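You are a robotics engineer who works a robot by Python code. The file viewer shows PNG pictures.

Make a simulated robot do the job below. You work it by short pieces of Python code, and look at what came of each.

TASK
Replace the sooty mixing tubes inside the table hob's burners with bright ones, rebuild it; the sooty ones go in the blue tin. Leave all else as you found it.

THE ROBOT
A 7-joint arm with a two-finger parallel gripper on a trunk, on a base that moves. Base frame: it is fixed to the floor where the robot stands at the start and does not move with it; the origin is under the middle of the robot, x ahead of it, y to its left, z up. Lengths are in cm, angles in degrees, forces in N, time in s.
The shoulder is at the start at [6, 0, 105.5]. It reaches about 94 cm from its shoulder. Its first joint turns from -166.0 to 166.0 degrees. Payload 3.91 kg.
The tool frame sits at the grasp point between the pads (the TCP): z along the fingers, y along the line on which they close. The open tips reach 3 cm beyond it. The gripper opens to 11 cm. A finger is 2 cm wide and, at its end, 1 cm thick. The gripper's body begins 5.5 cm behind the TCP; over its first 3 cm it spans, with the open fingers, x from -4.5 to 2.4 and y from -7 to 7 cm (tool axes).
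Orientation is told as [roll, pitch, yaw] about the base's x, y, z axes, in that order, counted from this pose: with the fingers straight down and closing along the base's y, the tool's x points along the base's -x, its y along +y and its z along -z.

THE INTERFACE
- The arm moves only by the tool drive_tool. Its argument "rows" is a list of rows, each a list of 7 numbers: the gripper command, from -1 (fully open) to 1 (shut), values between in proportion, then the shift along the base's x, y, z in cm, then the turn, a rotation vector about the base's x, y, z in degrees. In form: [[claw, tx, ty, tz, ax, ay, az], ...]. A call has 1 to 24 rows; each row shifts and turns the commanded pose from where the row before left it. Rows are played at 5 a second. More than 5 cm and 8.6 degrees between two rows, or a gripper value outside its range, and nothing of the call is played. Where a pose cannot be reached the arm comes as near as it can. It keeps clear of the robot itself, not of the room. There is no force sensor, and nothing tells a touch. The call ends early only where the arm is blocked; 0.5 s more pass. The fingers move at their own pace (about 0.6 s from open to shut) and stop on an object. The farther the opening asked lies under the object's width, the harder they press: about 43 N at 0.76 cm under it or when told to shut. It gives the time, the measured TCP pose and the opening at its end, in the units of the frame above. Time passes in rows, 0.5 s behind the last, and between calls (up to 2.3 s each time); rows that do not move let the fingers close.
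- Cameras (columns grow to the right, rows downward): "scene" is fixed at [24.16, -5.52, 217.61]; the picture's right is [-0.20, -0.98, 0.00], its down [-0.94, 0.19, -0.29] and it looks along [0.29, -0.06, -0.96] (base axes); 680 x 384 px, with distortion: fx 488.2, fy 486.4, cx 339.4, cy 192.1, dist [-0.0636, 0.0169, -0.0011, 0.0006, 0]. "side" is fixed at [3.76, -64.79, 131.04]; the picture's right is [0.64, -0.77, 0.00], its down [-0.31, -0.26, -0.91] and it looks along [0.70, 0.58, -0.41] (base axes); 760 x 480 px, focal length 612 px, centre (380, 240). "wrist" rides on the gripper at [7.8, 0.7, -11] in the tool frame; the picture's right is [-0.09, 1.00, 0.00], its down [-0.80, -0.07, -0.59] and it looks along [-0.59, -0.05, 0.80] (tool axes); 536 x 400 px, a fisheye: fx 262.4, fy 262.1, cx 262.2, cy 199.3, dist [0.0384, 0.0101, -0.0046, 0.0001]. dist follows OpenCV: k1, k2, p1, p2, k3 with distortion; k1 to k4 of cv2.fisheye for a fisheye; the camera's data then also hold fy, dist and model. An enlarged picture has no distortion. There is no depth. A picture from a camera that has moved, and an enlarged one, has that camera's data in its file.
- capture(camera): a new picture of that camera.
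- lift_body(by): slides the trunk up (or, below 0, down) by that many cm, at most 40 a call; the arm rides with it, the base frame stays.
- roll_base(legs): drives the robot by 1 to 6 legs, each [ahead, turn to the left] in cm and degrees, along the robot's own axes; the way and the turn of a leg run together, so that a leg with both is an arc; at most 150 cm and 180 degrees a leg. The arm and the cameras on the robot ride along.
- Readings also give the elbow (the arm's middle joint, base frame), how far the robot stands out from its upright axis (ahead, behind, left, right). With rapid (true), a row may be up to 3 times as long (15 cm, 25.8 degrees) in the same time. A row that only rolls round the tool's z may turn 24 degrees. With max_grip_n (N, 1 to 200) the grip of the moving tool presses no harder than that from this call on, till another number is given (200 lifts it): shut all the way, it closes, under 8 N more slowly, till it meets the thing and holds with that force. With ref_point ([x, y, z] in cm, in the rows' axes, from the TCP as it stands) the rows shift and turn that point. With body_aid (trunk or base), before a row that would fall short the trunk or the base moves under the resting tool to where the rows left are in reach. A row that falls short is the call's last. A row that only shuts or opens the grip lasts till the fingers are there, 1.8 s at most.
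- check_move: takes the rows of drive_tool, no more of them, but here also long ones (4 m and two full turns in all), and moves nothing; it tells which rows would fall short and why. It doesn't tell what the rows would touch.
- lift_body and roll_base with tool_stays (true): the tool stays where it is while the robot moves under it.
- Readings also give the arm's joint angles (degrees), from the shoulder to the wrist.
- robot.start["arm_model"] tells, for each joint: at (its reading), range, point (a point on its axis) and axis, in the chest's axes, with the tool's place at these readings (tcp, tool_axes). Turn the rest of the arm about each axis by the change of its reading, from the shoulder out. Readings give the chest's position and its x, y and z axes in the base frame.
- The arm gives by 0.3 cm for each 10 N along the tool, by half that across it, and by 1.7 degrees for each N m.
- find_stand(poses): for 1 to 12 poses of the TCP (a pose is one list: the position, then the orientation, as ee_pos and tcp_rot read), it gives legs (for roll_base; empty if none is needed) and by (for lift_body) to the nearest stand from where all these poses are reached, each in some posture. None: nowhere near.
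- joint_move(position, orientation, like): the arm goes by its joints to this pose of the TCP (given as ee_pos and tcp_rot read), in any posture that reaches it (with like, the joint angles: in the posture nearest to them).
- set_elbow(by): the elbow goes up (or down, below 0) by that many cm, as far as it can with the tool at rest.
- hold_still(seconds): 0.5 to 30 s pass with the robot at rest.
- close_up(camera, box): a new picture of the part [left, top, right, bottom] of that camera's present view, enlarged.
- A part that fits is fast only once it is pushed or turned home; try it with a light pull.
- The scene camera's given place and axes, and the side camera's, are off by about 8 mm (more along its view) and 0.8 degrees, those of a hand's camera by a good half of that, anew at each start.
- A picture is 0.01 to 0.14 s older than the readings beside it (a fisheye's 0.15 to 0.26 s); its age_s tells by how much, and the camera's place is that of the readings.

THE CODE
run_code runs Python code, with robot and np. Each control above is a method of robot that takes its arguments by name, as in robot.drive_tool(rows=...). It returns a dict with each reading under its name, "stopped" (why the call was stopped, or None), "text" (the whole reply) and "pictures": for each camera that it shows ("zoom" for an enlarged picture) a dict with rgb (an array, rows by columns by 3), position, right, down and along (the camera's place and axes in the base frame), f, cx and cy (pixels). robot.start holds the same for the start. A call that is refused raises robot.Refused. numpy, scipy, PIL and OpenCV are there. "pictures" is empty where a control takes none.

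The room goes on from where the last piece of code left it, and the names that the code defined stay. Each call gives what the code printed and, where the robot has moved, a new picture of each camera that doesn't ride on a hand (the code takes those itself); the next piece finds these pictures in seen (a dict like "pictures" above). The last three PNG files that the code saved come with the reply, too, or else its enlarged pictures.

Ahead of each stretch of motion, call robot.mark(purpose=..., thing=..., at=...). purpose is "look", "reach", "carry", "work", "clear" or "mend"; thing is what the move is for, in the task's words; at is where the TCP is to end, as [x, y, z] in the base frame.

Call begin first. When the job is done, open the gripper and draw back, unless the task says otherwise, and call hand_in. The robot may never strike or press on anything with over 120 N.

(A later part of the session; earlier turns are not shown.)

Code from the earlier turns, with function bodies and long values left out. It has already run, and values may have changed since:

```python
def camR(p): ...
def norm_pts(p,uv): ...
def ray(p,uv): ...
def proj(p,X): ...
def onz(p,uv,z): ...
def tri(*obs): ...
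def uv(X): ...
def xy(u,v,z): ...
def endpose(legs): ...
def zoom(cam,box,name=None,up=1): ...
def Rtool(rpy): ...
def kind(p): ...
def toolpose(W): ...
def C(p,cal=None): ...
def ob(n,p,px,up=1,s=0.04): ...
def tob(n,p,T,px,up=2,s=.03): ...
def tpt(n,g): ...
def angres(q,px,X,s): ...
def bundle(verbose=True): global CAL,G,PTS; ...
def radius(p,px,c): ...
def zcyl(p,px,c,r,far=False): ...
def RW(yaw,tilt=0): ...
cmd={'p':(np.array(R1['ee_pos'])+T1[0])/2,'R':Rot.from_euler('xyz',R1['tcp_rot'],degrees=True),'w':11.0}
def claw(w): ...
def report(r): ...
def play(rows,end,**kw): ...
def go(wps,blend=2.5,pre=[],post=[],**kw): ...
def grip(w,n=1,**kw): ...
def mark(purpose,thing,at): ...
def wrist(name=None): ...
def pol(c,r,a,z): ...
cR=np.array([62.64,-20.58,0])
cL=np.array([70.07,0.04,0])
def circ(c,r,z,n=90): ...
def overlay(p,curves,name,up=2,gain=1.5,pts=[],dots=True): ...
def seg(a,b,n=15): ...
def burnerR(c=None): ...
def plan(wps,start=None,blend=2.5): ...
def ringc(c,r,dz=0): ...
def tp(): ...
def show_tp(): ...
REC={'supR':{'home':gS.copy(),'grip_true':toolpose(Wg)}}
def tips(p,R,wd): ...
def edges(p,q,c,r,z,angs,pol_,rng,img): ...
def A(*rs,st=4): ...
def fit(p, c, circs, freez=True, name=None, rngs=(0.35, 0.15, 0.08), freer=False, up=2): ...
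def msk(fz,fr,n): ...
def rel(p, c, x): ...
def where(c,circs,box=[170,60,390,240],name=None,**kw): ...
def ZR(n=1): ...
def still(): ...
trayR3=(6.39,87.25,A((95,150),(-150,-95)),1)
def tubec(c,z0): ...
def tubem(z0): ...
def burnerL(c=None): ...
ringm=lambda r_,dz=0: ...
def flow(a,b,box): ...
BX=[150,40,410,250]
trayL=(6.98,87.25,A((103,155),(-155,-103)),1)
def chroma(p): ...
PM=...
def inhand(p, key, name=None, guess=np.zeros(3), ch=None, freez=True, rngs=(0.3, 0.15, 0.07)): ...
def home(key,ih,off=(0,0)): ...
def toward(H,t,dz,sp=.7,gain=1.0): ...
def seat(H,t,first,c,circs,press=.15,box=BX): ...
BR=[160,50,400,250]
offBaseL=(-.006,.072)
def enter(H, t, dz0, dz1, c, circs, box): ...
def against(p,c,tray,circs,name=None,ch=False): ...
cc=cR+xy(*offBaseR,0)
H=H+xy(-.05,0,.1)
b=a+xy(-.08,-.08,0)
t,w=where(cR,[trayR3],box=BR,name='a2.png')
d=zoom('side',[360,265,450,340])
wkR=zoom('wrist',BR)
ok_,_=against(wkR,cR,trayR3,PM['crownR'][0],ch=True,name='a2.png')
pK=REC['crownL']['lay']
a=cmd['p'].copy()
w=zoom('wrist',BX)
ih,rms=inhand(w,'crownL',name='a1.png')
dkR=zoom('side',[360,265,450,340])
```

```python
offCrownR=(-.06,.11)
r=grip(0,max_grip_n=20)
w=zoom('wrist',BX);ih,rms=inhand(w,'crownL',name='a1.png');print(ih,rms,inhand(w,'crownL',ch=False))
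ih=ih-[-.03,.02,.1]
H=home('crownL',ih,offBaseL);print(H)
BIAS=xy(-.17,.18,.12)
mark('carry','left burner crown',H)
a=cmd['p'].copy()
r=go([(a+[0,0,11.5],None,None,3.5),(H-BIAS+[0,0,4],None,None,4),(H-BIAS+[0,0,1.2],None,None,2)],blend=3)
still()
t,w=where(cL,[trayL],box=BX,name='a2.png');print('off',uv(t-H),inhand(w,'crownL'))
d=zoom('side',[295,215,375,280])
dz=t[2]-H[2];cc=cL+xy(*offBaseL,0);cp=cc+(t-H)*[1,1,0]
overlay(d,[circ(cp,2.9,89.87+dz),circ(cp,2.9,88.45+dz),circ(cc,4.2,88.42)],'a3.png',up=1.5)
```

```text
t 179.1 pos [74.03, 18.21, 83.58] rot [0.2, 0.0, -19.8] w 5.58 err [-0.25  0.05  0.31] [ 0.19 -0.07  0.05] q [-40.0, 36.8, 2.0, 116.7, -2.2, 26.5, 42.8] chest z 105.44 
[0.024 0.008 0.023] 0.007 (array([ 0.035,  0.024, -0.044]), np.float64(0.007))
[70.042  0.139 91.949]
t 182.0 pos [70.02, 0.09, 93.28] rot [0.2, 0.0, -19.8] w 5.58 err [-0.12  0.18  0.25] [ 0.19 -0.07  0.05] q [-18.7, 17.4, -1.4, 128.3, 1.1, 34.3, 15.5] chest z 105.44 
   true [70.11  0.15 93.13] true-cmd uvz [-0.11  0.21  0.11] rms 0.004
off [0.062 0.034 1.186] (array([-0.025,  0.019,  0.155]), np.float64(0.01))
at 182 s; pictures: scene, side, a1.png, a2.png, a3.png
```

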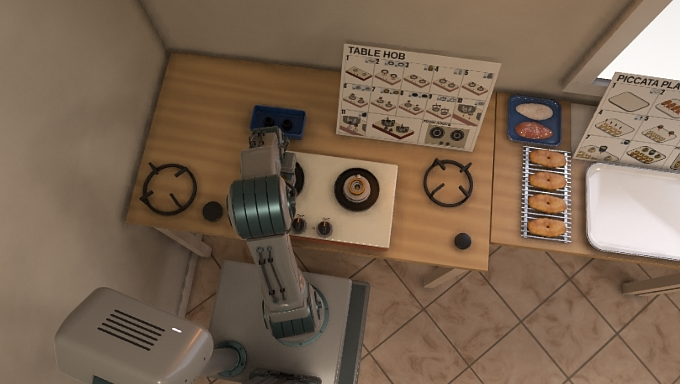

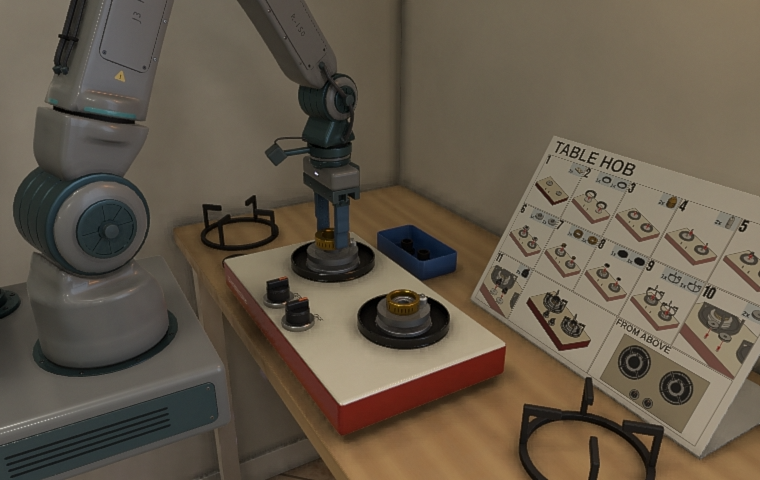

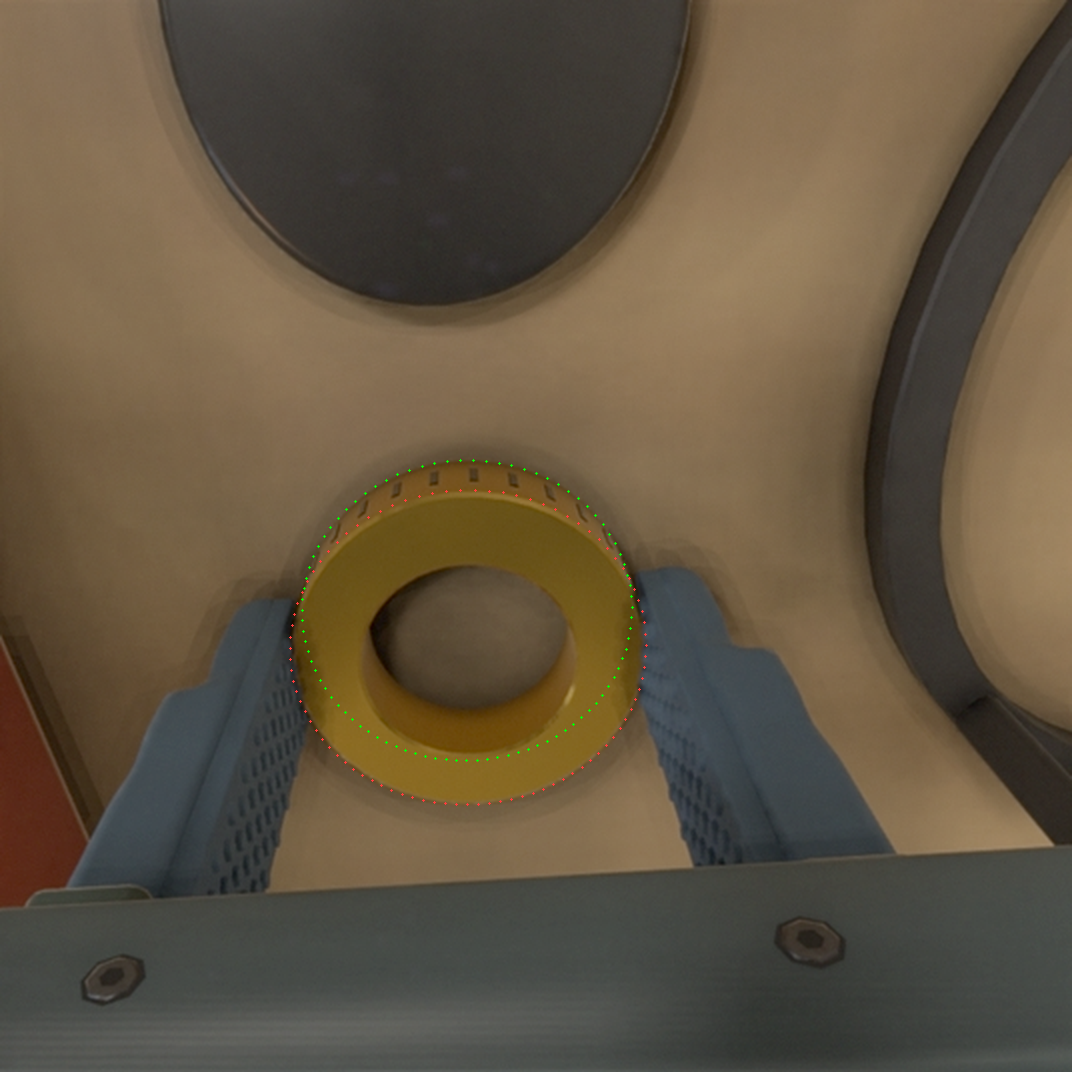

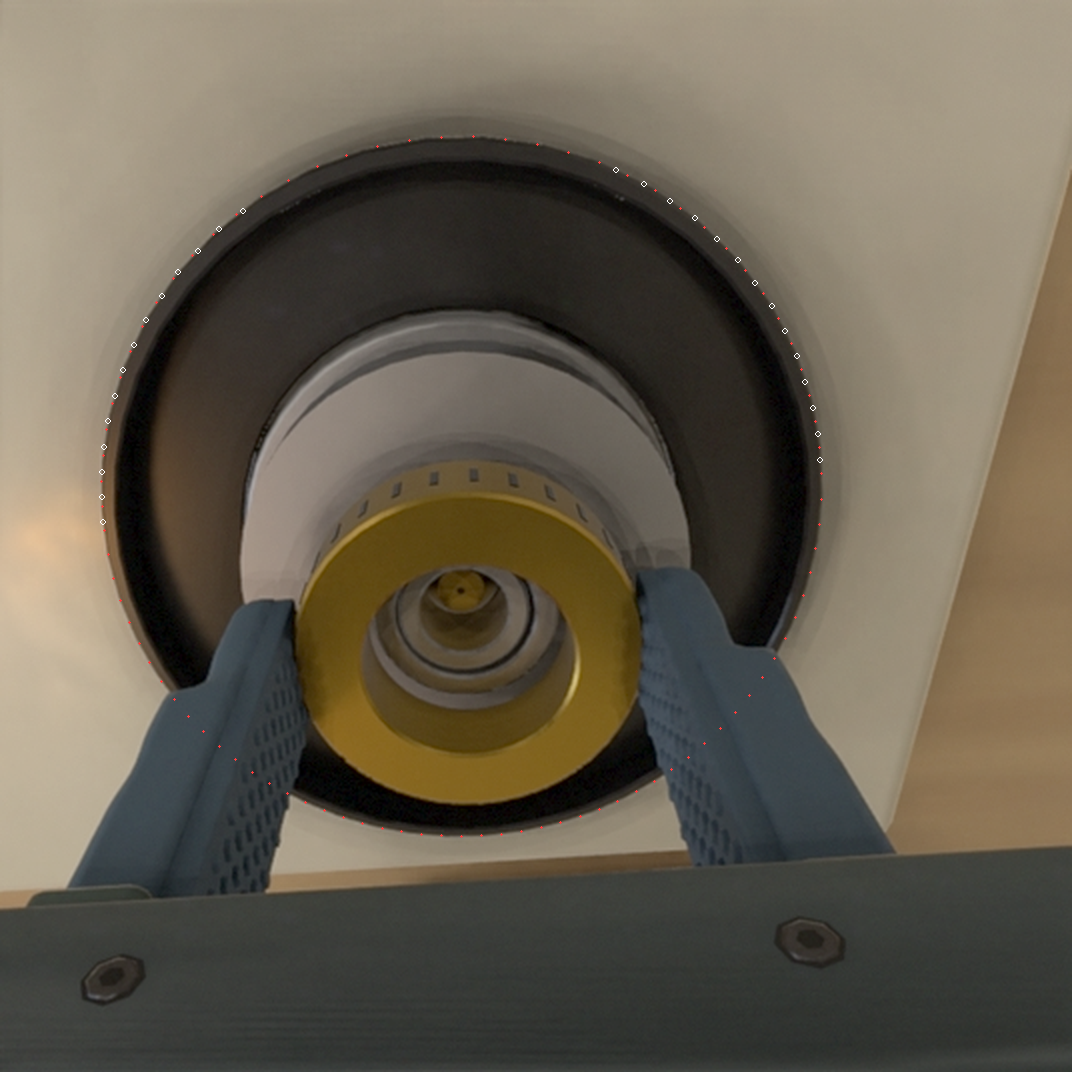

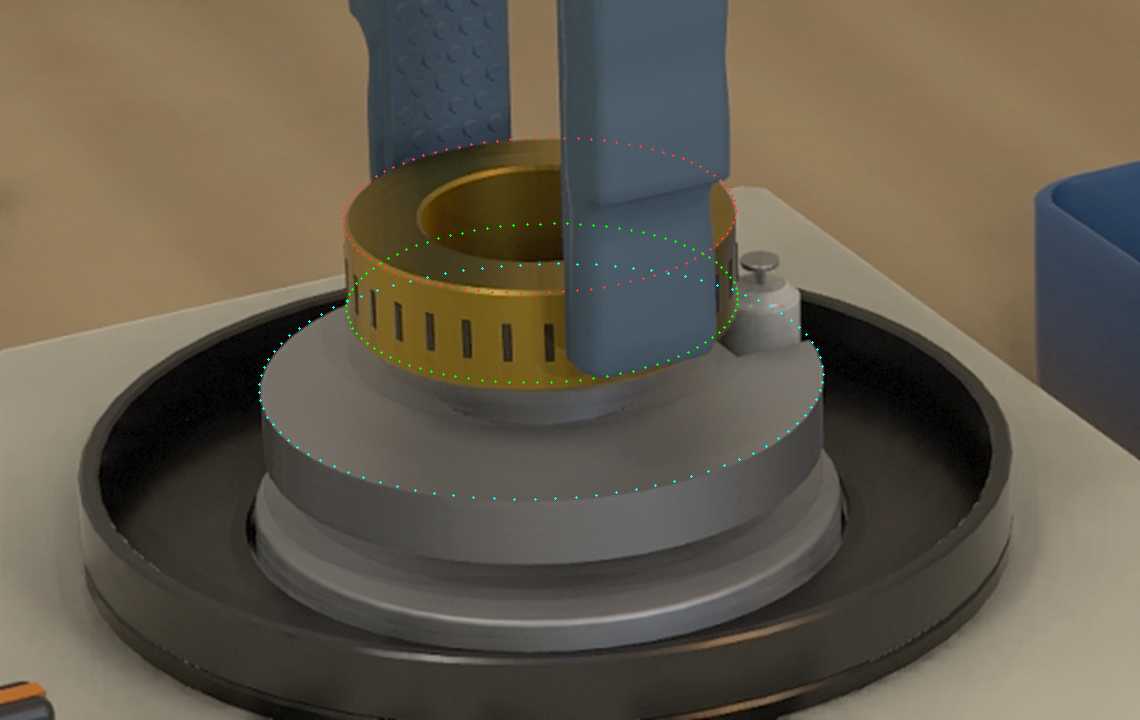

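```python
H=H+xy(-.02,0,.04)
t,w=enter(H+xy(-.02,-.04,0),t,.95,.45,cL,[trayL],BX);print('off',uv(t-H))
d=zoom('side',[295,215,375,280])
overlay(d,[circ(cc,2.9,89.87+.45),circ(cc,2.9,88.45+.45),circ(cc,4.2,88.42)],'a3.png',up=1.5)
```

```text
t 183.3 pos [69.8, -0.03, 92.61] rot [0.2, 0.1, -19.8] w 5.58 err [-0.22  0.09  0.28] [0.22 0.03 0.05] q [-18.6, 18.1, -1.3, 128.8, 1.2, 33.1, 15.5] chest z 105.44 
   true [69.9   0.12 92.6 ] true-cmd uvz [-0.2   0.18  0.27] rms 0.005
off [-0.091 -0.03   0.614] asked 0.45
off [-0.111 -0.07   0.614]
at 183 s; pictures: scene, side, a2.png, a3.png
```

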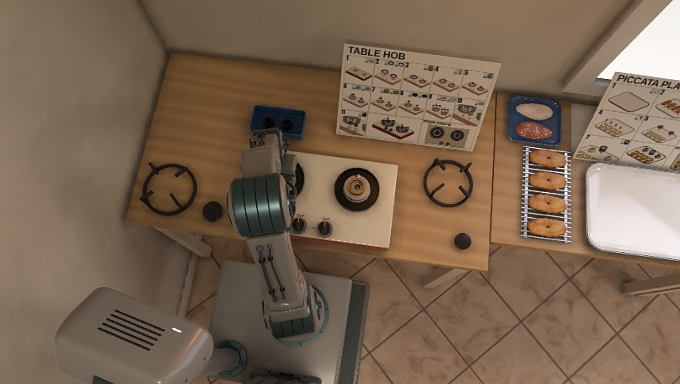

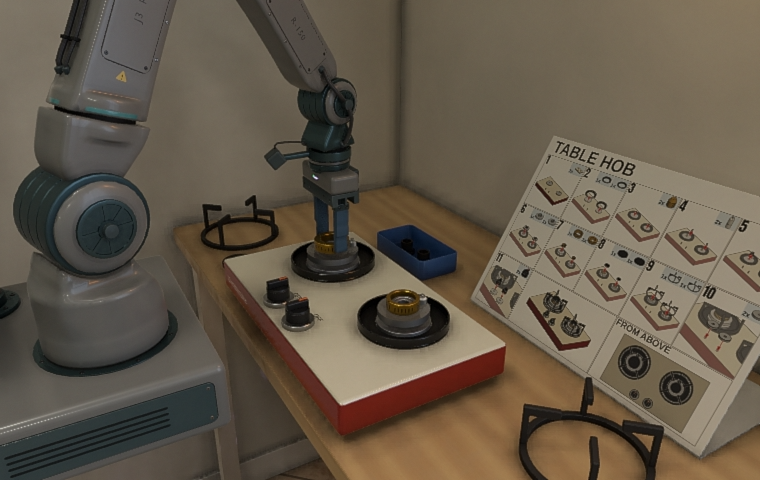

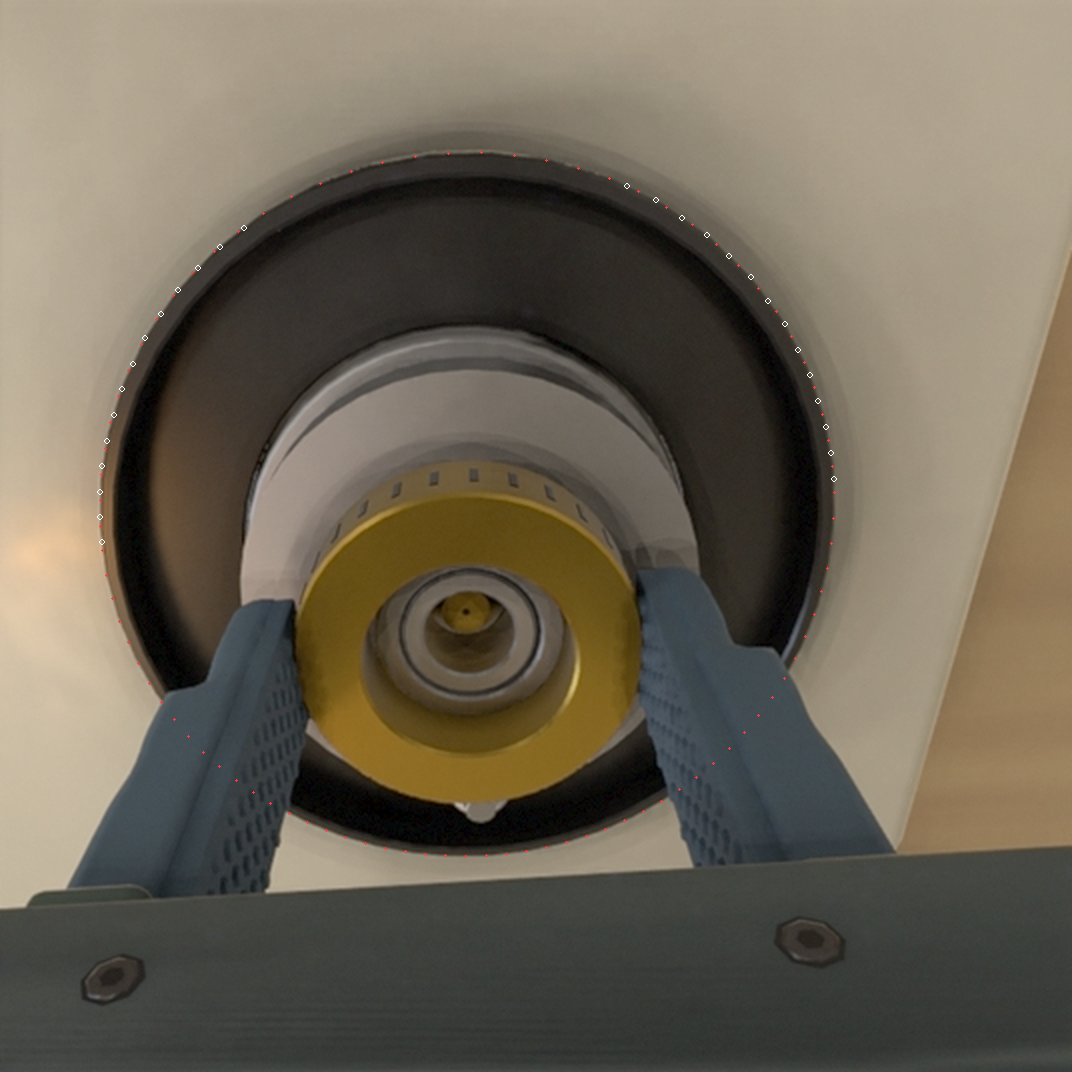

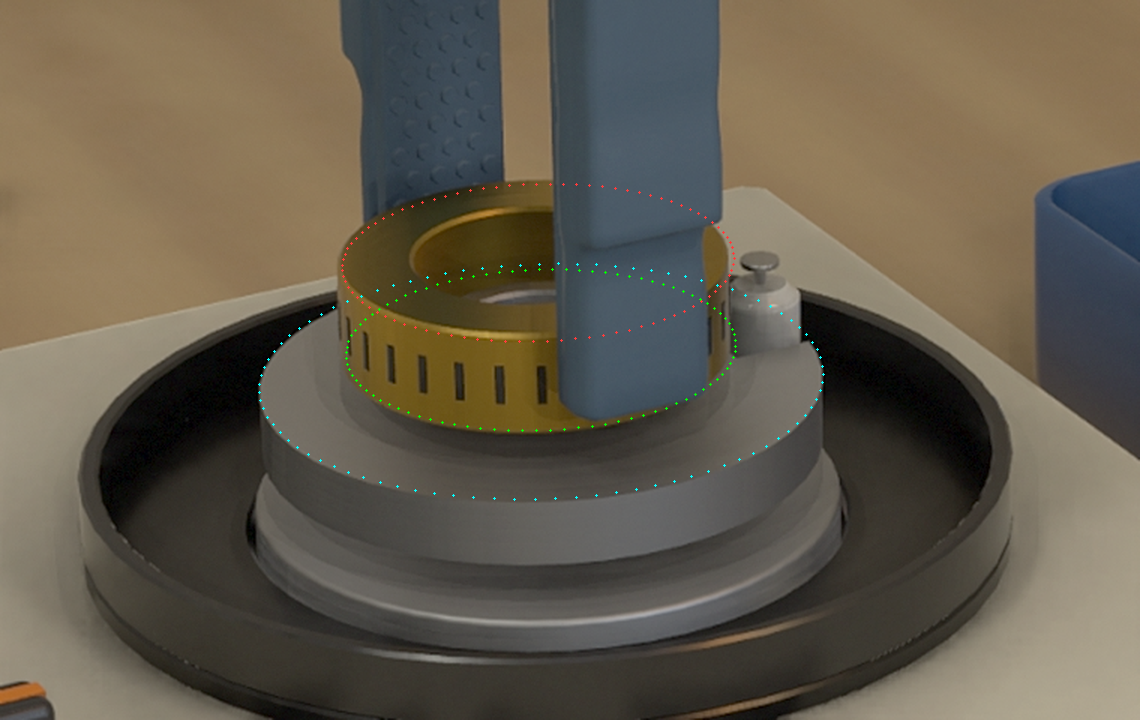

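```python
a=cmd['p'].copy();b=a+xy(.09,.02,0)
r=go([(b+[0,0,-.2],None,None,.25),(b+[0,0,-.65],None,None,.25)])
t,w=where(cL,[trayL],box=BX,name='a2.png');print('off',uv(t-H))
d=zoom('side',[295,215,375,280])
overlay(d,[circ(cc,2.9,89.87),circ(cc,2.9,88.45),circ(cc,4.2,88.42)],'a3.png',up=1.5)
```

```text
t 184.2 pos [70.03, -0.06, 92.06] rot [0.2, 0.0, -19.8] w 5.58 err [-0.08  0.07  0.38] [ 0.19 -0.07  0.05] q [-18.5, 19.0, -1.3, 128.7, 1.2, 32.3, 15.4] chest z 105.45 
   true [70.05  0.09 92.06] true-cmd uvz [-0.13  0.19  0.38] rms 0.006
off [ 0.044 -0.041  0.069]
at 184 s; pictures: scene, side, a2.png, a3.png
```

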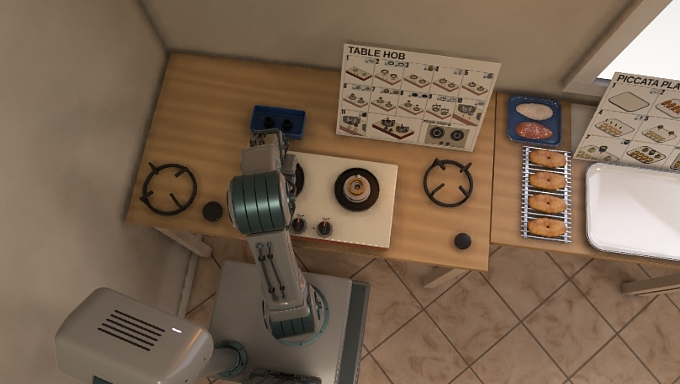

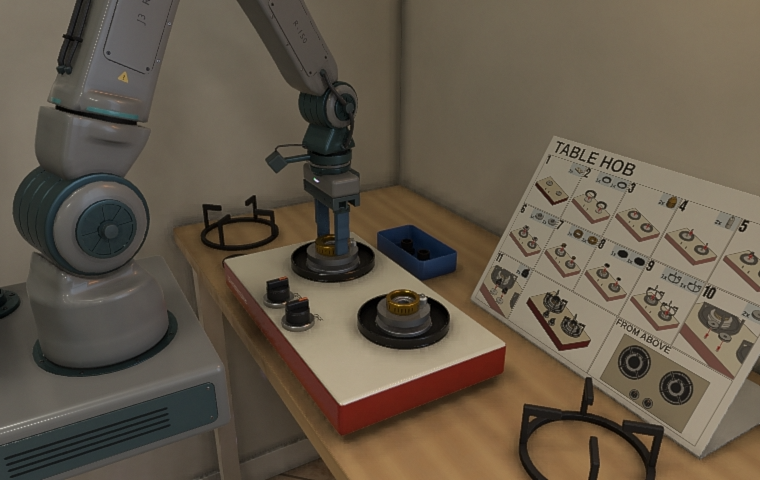

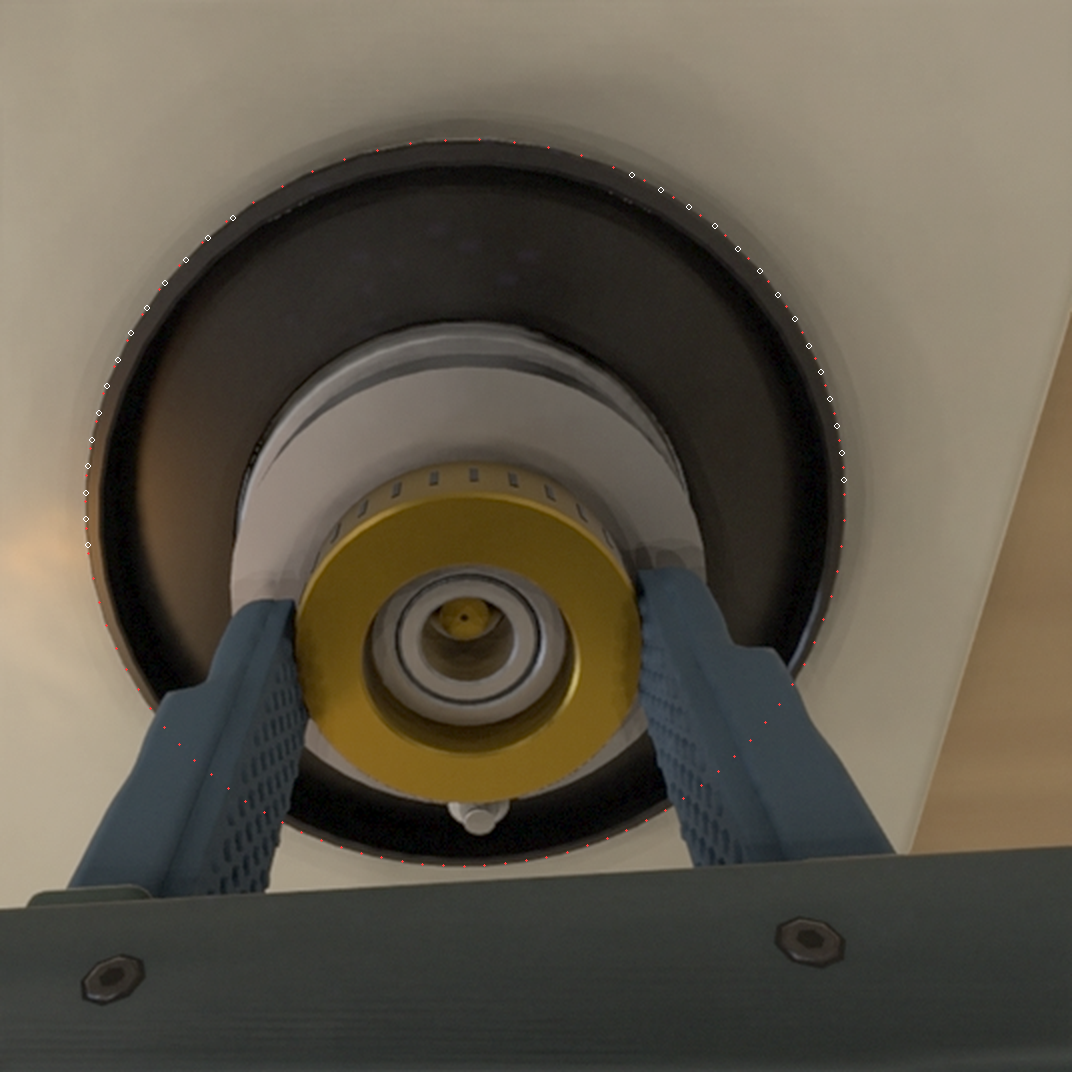

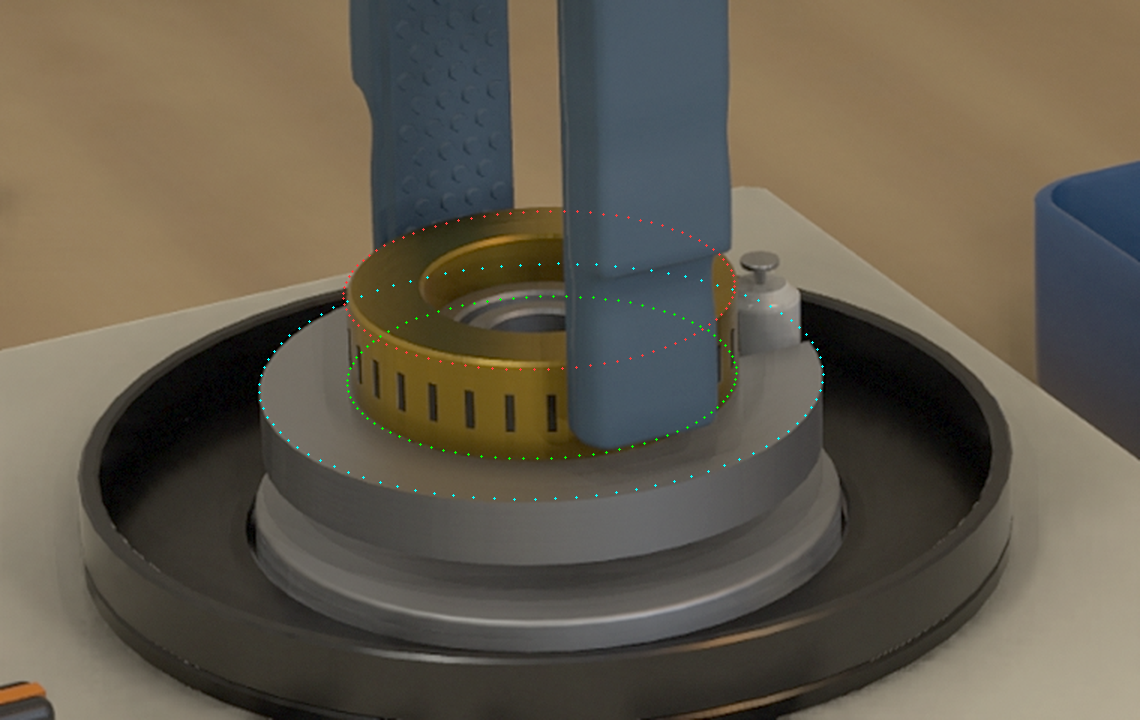

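```python
mark('clear','left burner crown',cmd['p']+[0,0,5])
r=grip(7.8)
wkL=zoom('wrist',BX);ok_,_=against(wkL,cL,trayL,PM['crownL'][0],ch=True);print('crown L',ok_,_)
pC=REC['capL']['lay']
mark('reach','left burner cap',pC)
a=cmd['p'].copy()
r=go([(a+[0,0,4.5],None,None,3),(pC+[0,0,11],None,8,4),(pC+[0,0,1.5],None,None,3),(pC+[0,0,-.15],None,None,1)],blend=3)
still()
w=zoom('wrist',BX);print(inhand(w,'capL',name='a1.png'),inhand(w,'capL',freez=False),'lay',inhand(REC['capL']['laypic'],'capL'),inhand(REC['capL']['laypic'],'capL',freez=False),toolpose(w)[0][2])
dkL=zoom('side',[295,215,375,280])
overlay(dkL,[circ(cL,2.9,89.87),circ(cL,2.9,88.45),circ(cL,4.2,88.42)],'a3.png',up=1.5)
```

```text
t 184.8 pos [69.91, 0.0, 91.85] rot [0.2, 0.1, -19.8] w 7.79 err [-0.2   0.13  0.17] [0.22 0.03 0.05] q [-18.6, 19.2, -1.3, 128.8, 1.2, 32.0, 15.4] chest z 105.43 
crown L [0.022 0.069 0.1  ] 0.008
t 188.0 pos [66.51, 20.92, 83.67] rot [0.0, -0.1, -20.0] w 8.0 err [-0.06 -0.02  0.25] [-0.03 -0.09 -0.15] q [-46.2, 32.1, 3.8, 127.7, -5.8, 20.3, 54.1] chest z 105.44 
(array([ 0.018,  0.187, -0.187]), np.float64(0.005)) (array([-0.132,  0.197,  0.   ]), np.float64(0.012)) lay (array([ 0.075, -0.015, -0.316]), np.float64(0.004)) (array([-0.174,  0.01 ,  0.   ]), np.float64(0.016)) 83.50070393551368
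at 188 s; pictures: scene, side, a1.png, a3.png
```

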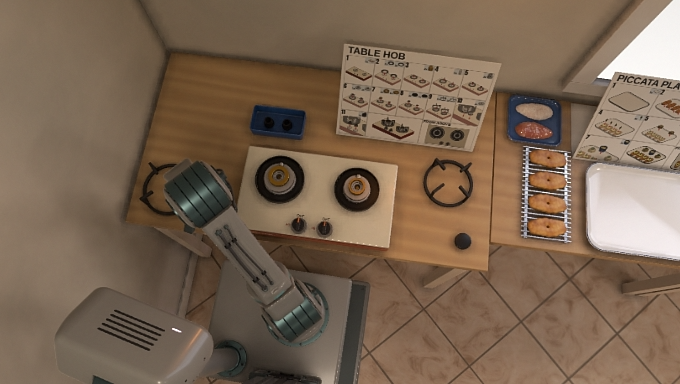

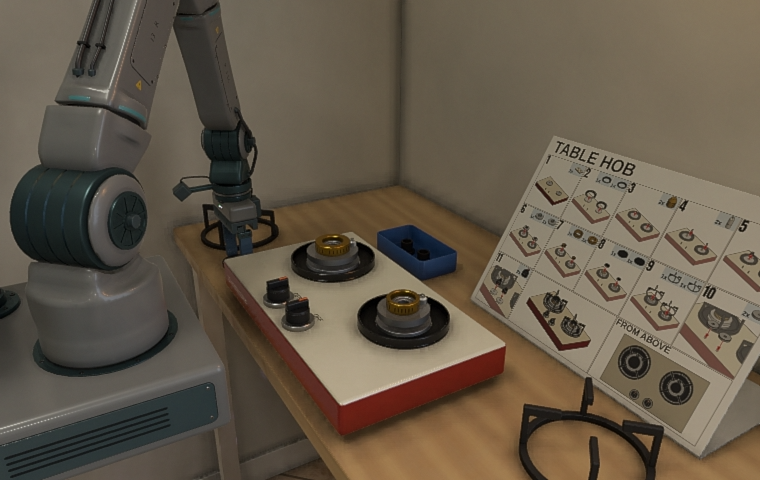

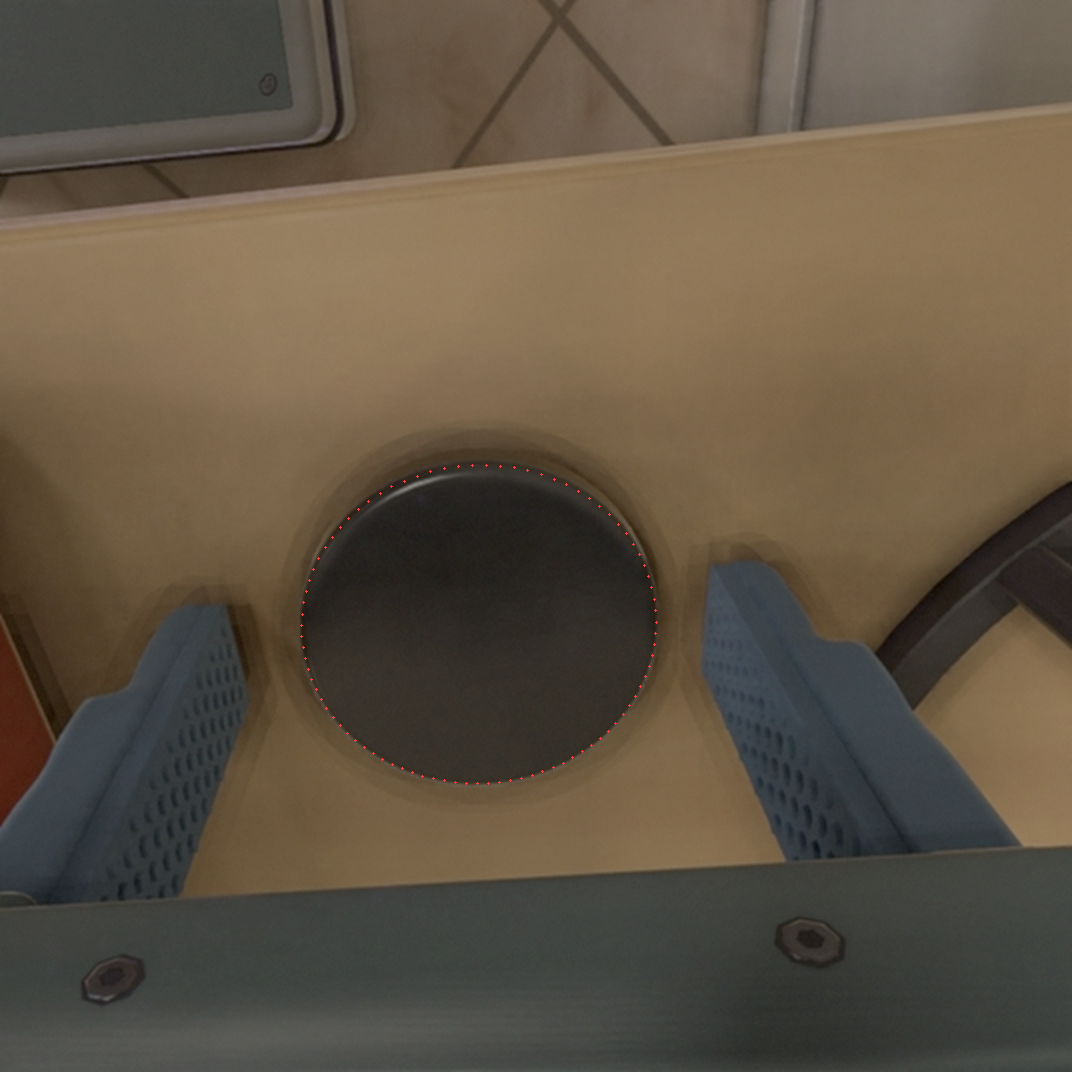

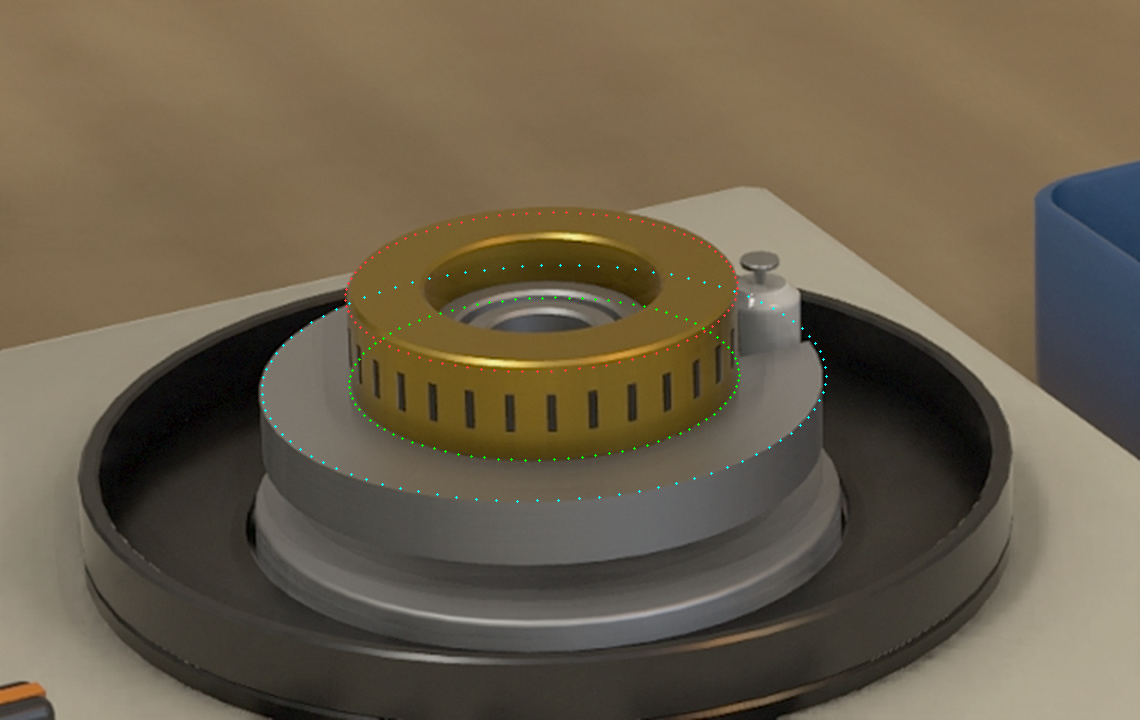

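```python
offCrownL=(.03,.06)
r=go([(cmd['p']+xy(0,.17,-.27),None,7.0,.4)],post=[[1,0,0,0,0,0,0]],max_grip_n=18);cmd['w']=0
PM['capL']=([(3.0,90.6,A((-84,84)),1),(3.0,90.6,A((125,235)),0)],False)
w=zoom('wrist',BX)
PM['capL']=([(3.0,90.6,A((-84,84)),1)],False)
ih,rms=inhand(w,'capL',name='a1.png');print(ih,rms,inhand(w,'capL',freez=False),'first grip',inhand(REC['capL']['pic'],'capL'),inhand(REC['capL']['pic'],'capL',freez=False))
H=home('capL',ih,offCrownL);print(H)
BIAS=xy(-.15,.18,.12)
mark('carry','left burner cap',H)
a=cmd['p'].copy()
r=go([(a+[0,0,12.5],None,None,3.5),(H-BIAS+[0,0,3.7],None,None,4),(H-BIAS+[0,0,1.2],None,None,2)],blend=3)
still()
t,w=where(cL,[trayL],box=BX,name='a2.png');print('off',uv(t-H),inhand(w,'capL'))
d=zoom('side',[300,220,370,275])
dz=t[2]-H[2];cc=cL+xy(*offCrownL,0);cp=cc+(t-H)*[1,1,0]
overlay(d,[circ(cp,3.0,90.62+dz),circ(cp,3.0,89.97+dz),circ(cc,2.9,89.9)],'a3.png',up=1.5)
```

```text
t 189.9 pos [66.55, 21.16, 83.44] rot [-0.1, -0.2, -20.0] w 5.93 err [-0.07  0.06  0.29] [-0.16 -0.15 -0.15] q [-46.6, 32.6, 3.6, 127.3, -5.8, 20.2, 54.5] chest z 105.44 
[ 0.067 -0.003  0.078] 0.003 (array([ 0.134, -0.006,  0.   ]), np.float64(0.002)) first grip (array([-0.037,  0.02 , -0.022]), np.float64(0.007)) (array([-0.055,  0.019,  0.   ]), np.float64(0.007))
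[70.057  0.112 93.07 ]
t 193.0 pos [70.17, 0.17, 94.38] rot [0.2, 0.0, -19.9] w 5.93 err [0.03 0.28 0.23] [ 0.19 -0.07 -0.05] q [-18.7, 16.2, -1.3, 127.7, 0.9, 36.1, 15.9] chest z 105.44 
   true [70.15  0.21 94.29] true-cmd uvz [-0.1   0.3   0.14] rms 0.007
off [0.055 0.12  1.217] (array([0.035, 0.006, 0.063]), np.float64(0.005))
at 193 s; pictures: scene, side, a1.png, a2.png, a3.png
```

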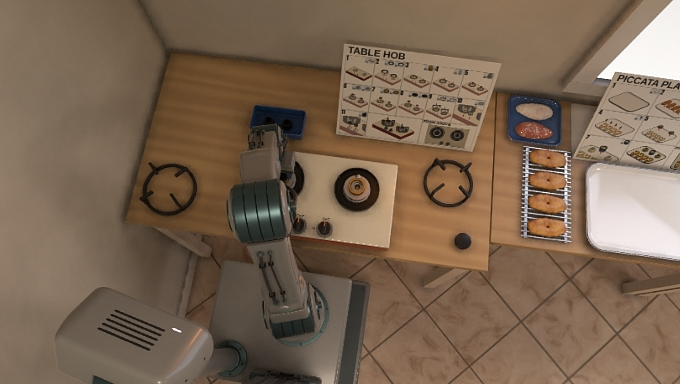

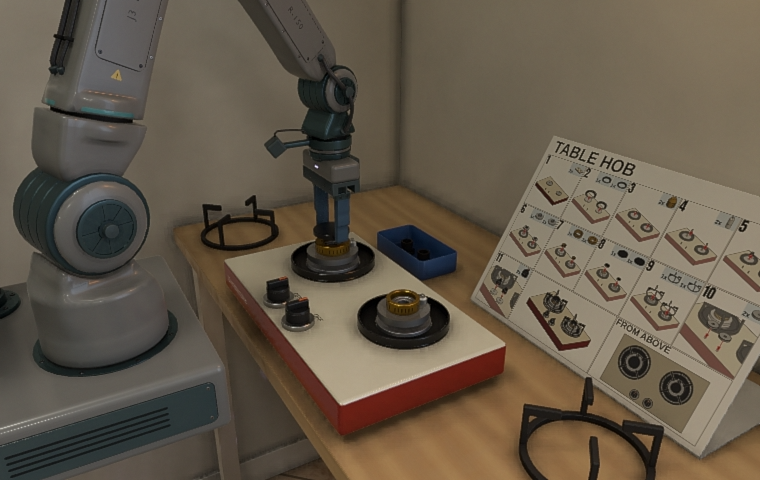

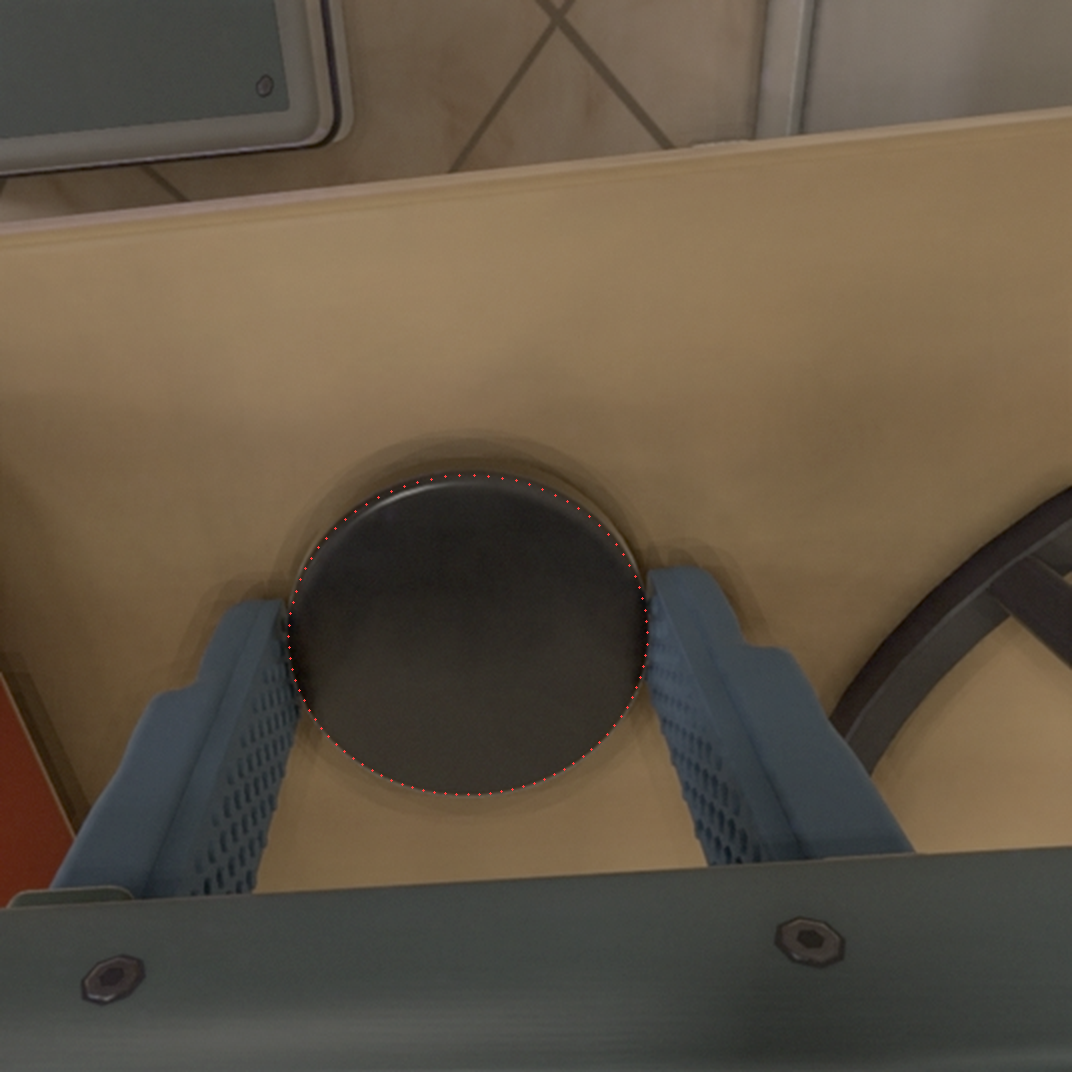

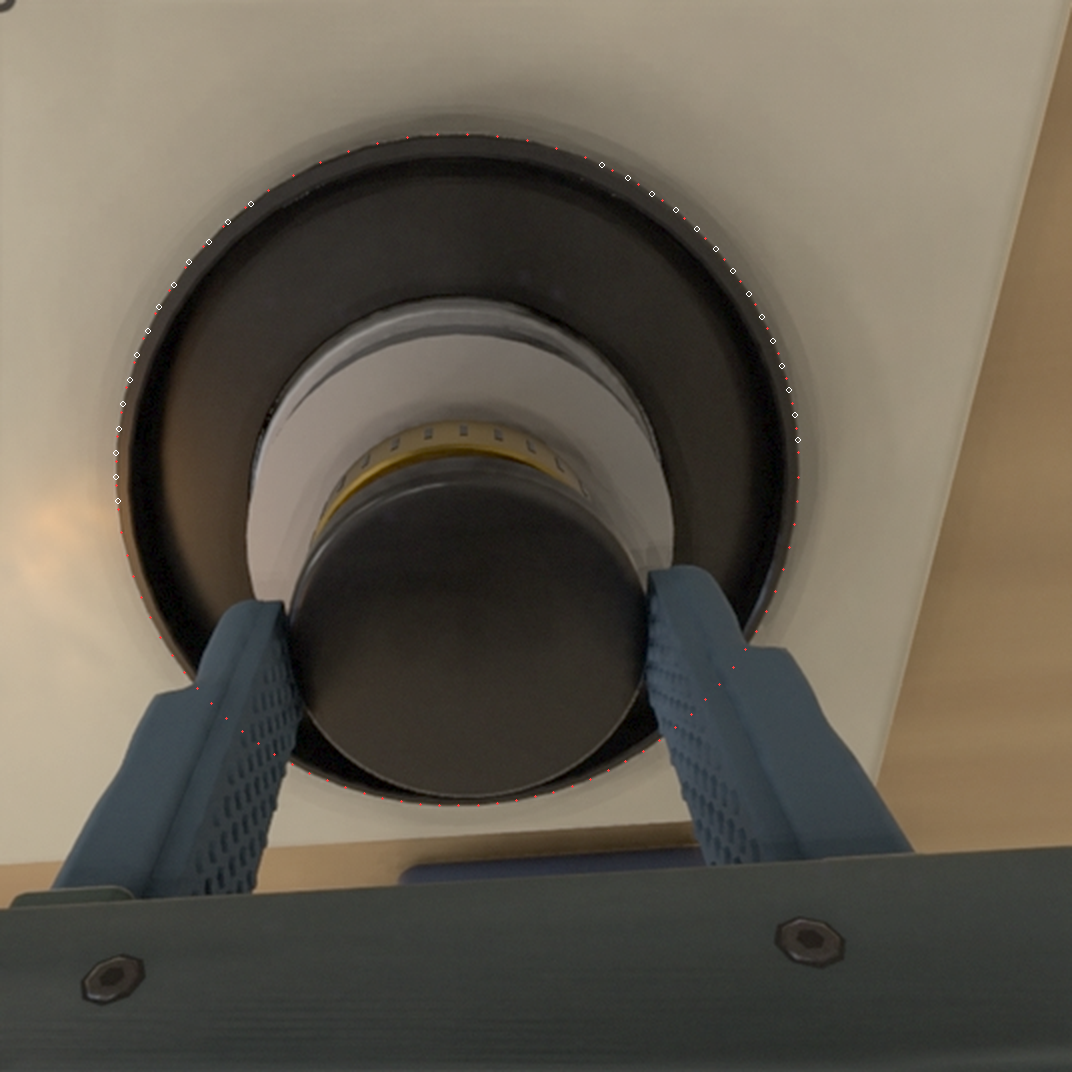

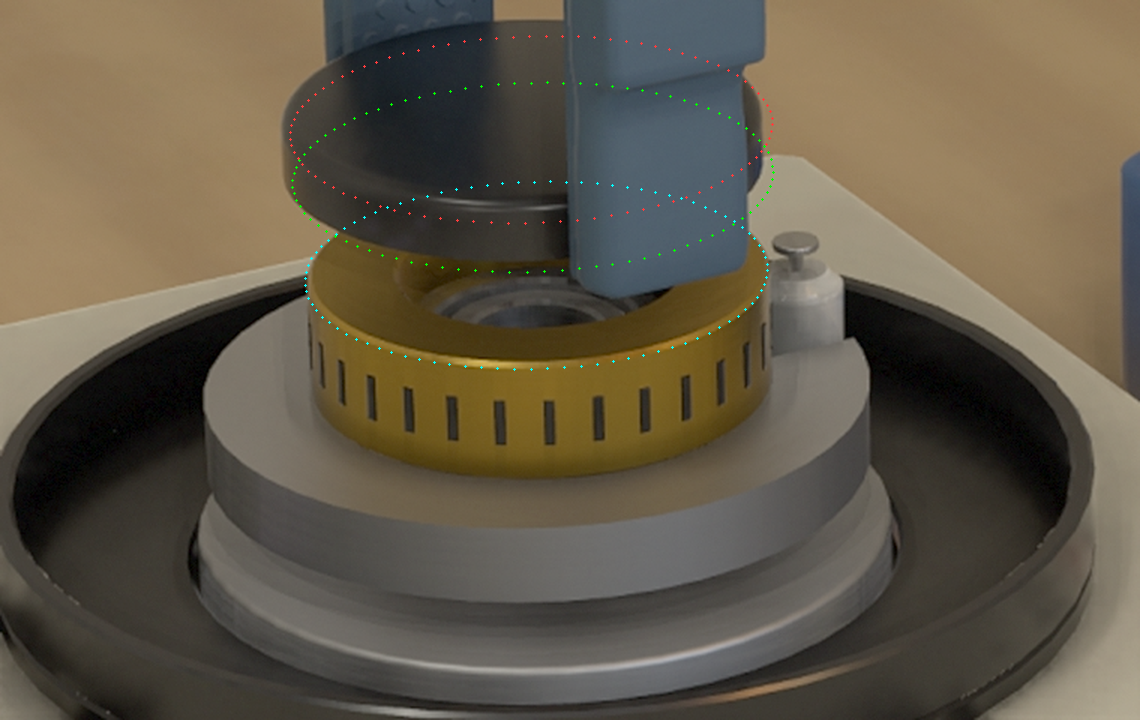

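```python
H=H+xy(.13,0,-.2);print(uv(t-H))
t,w=enter(H,t,.9,.33,cL,[trayL],BX)
d=zoom('side',[300,220,370,275])
dz=t[2]-H[2];cp=cc+(t-H)*[1,1,0]
overlay(d,[circ(cp,3.0,90.62+dz),circ(cp,3.0,89.97+dz),circ(cc,2.9,89.9)],'a3.png',up=1.5)
```

```text
[-0.075  0.12   1.417]
t 194.7 pos [70.06, 0.09, 93.33] rot [0.2, 0.0, -19.9] w 5.93 err [-0.11  0.34  0.27] [ 0.19 -0.07 -0.05] q [-18.5, 17.5, -1.3, 128.1, 1.0, 34.3, 15.6] chest z 105.44 
   true [70.16  0.08 93.21] true-cmd uvz [-0.12  0.3   0.14] rms 0.004
off [-0.02   0.002  0.336] asked 0.33
at 195 s; pictures: scene, side, a2.png, a3.png
```

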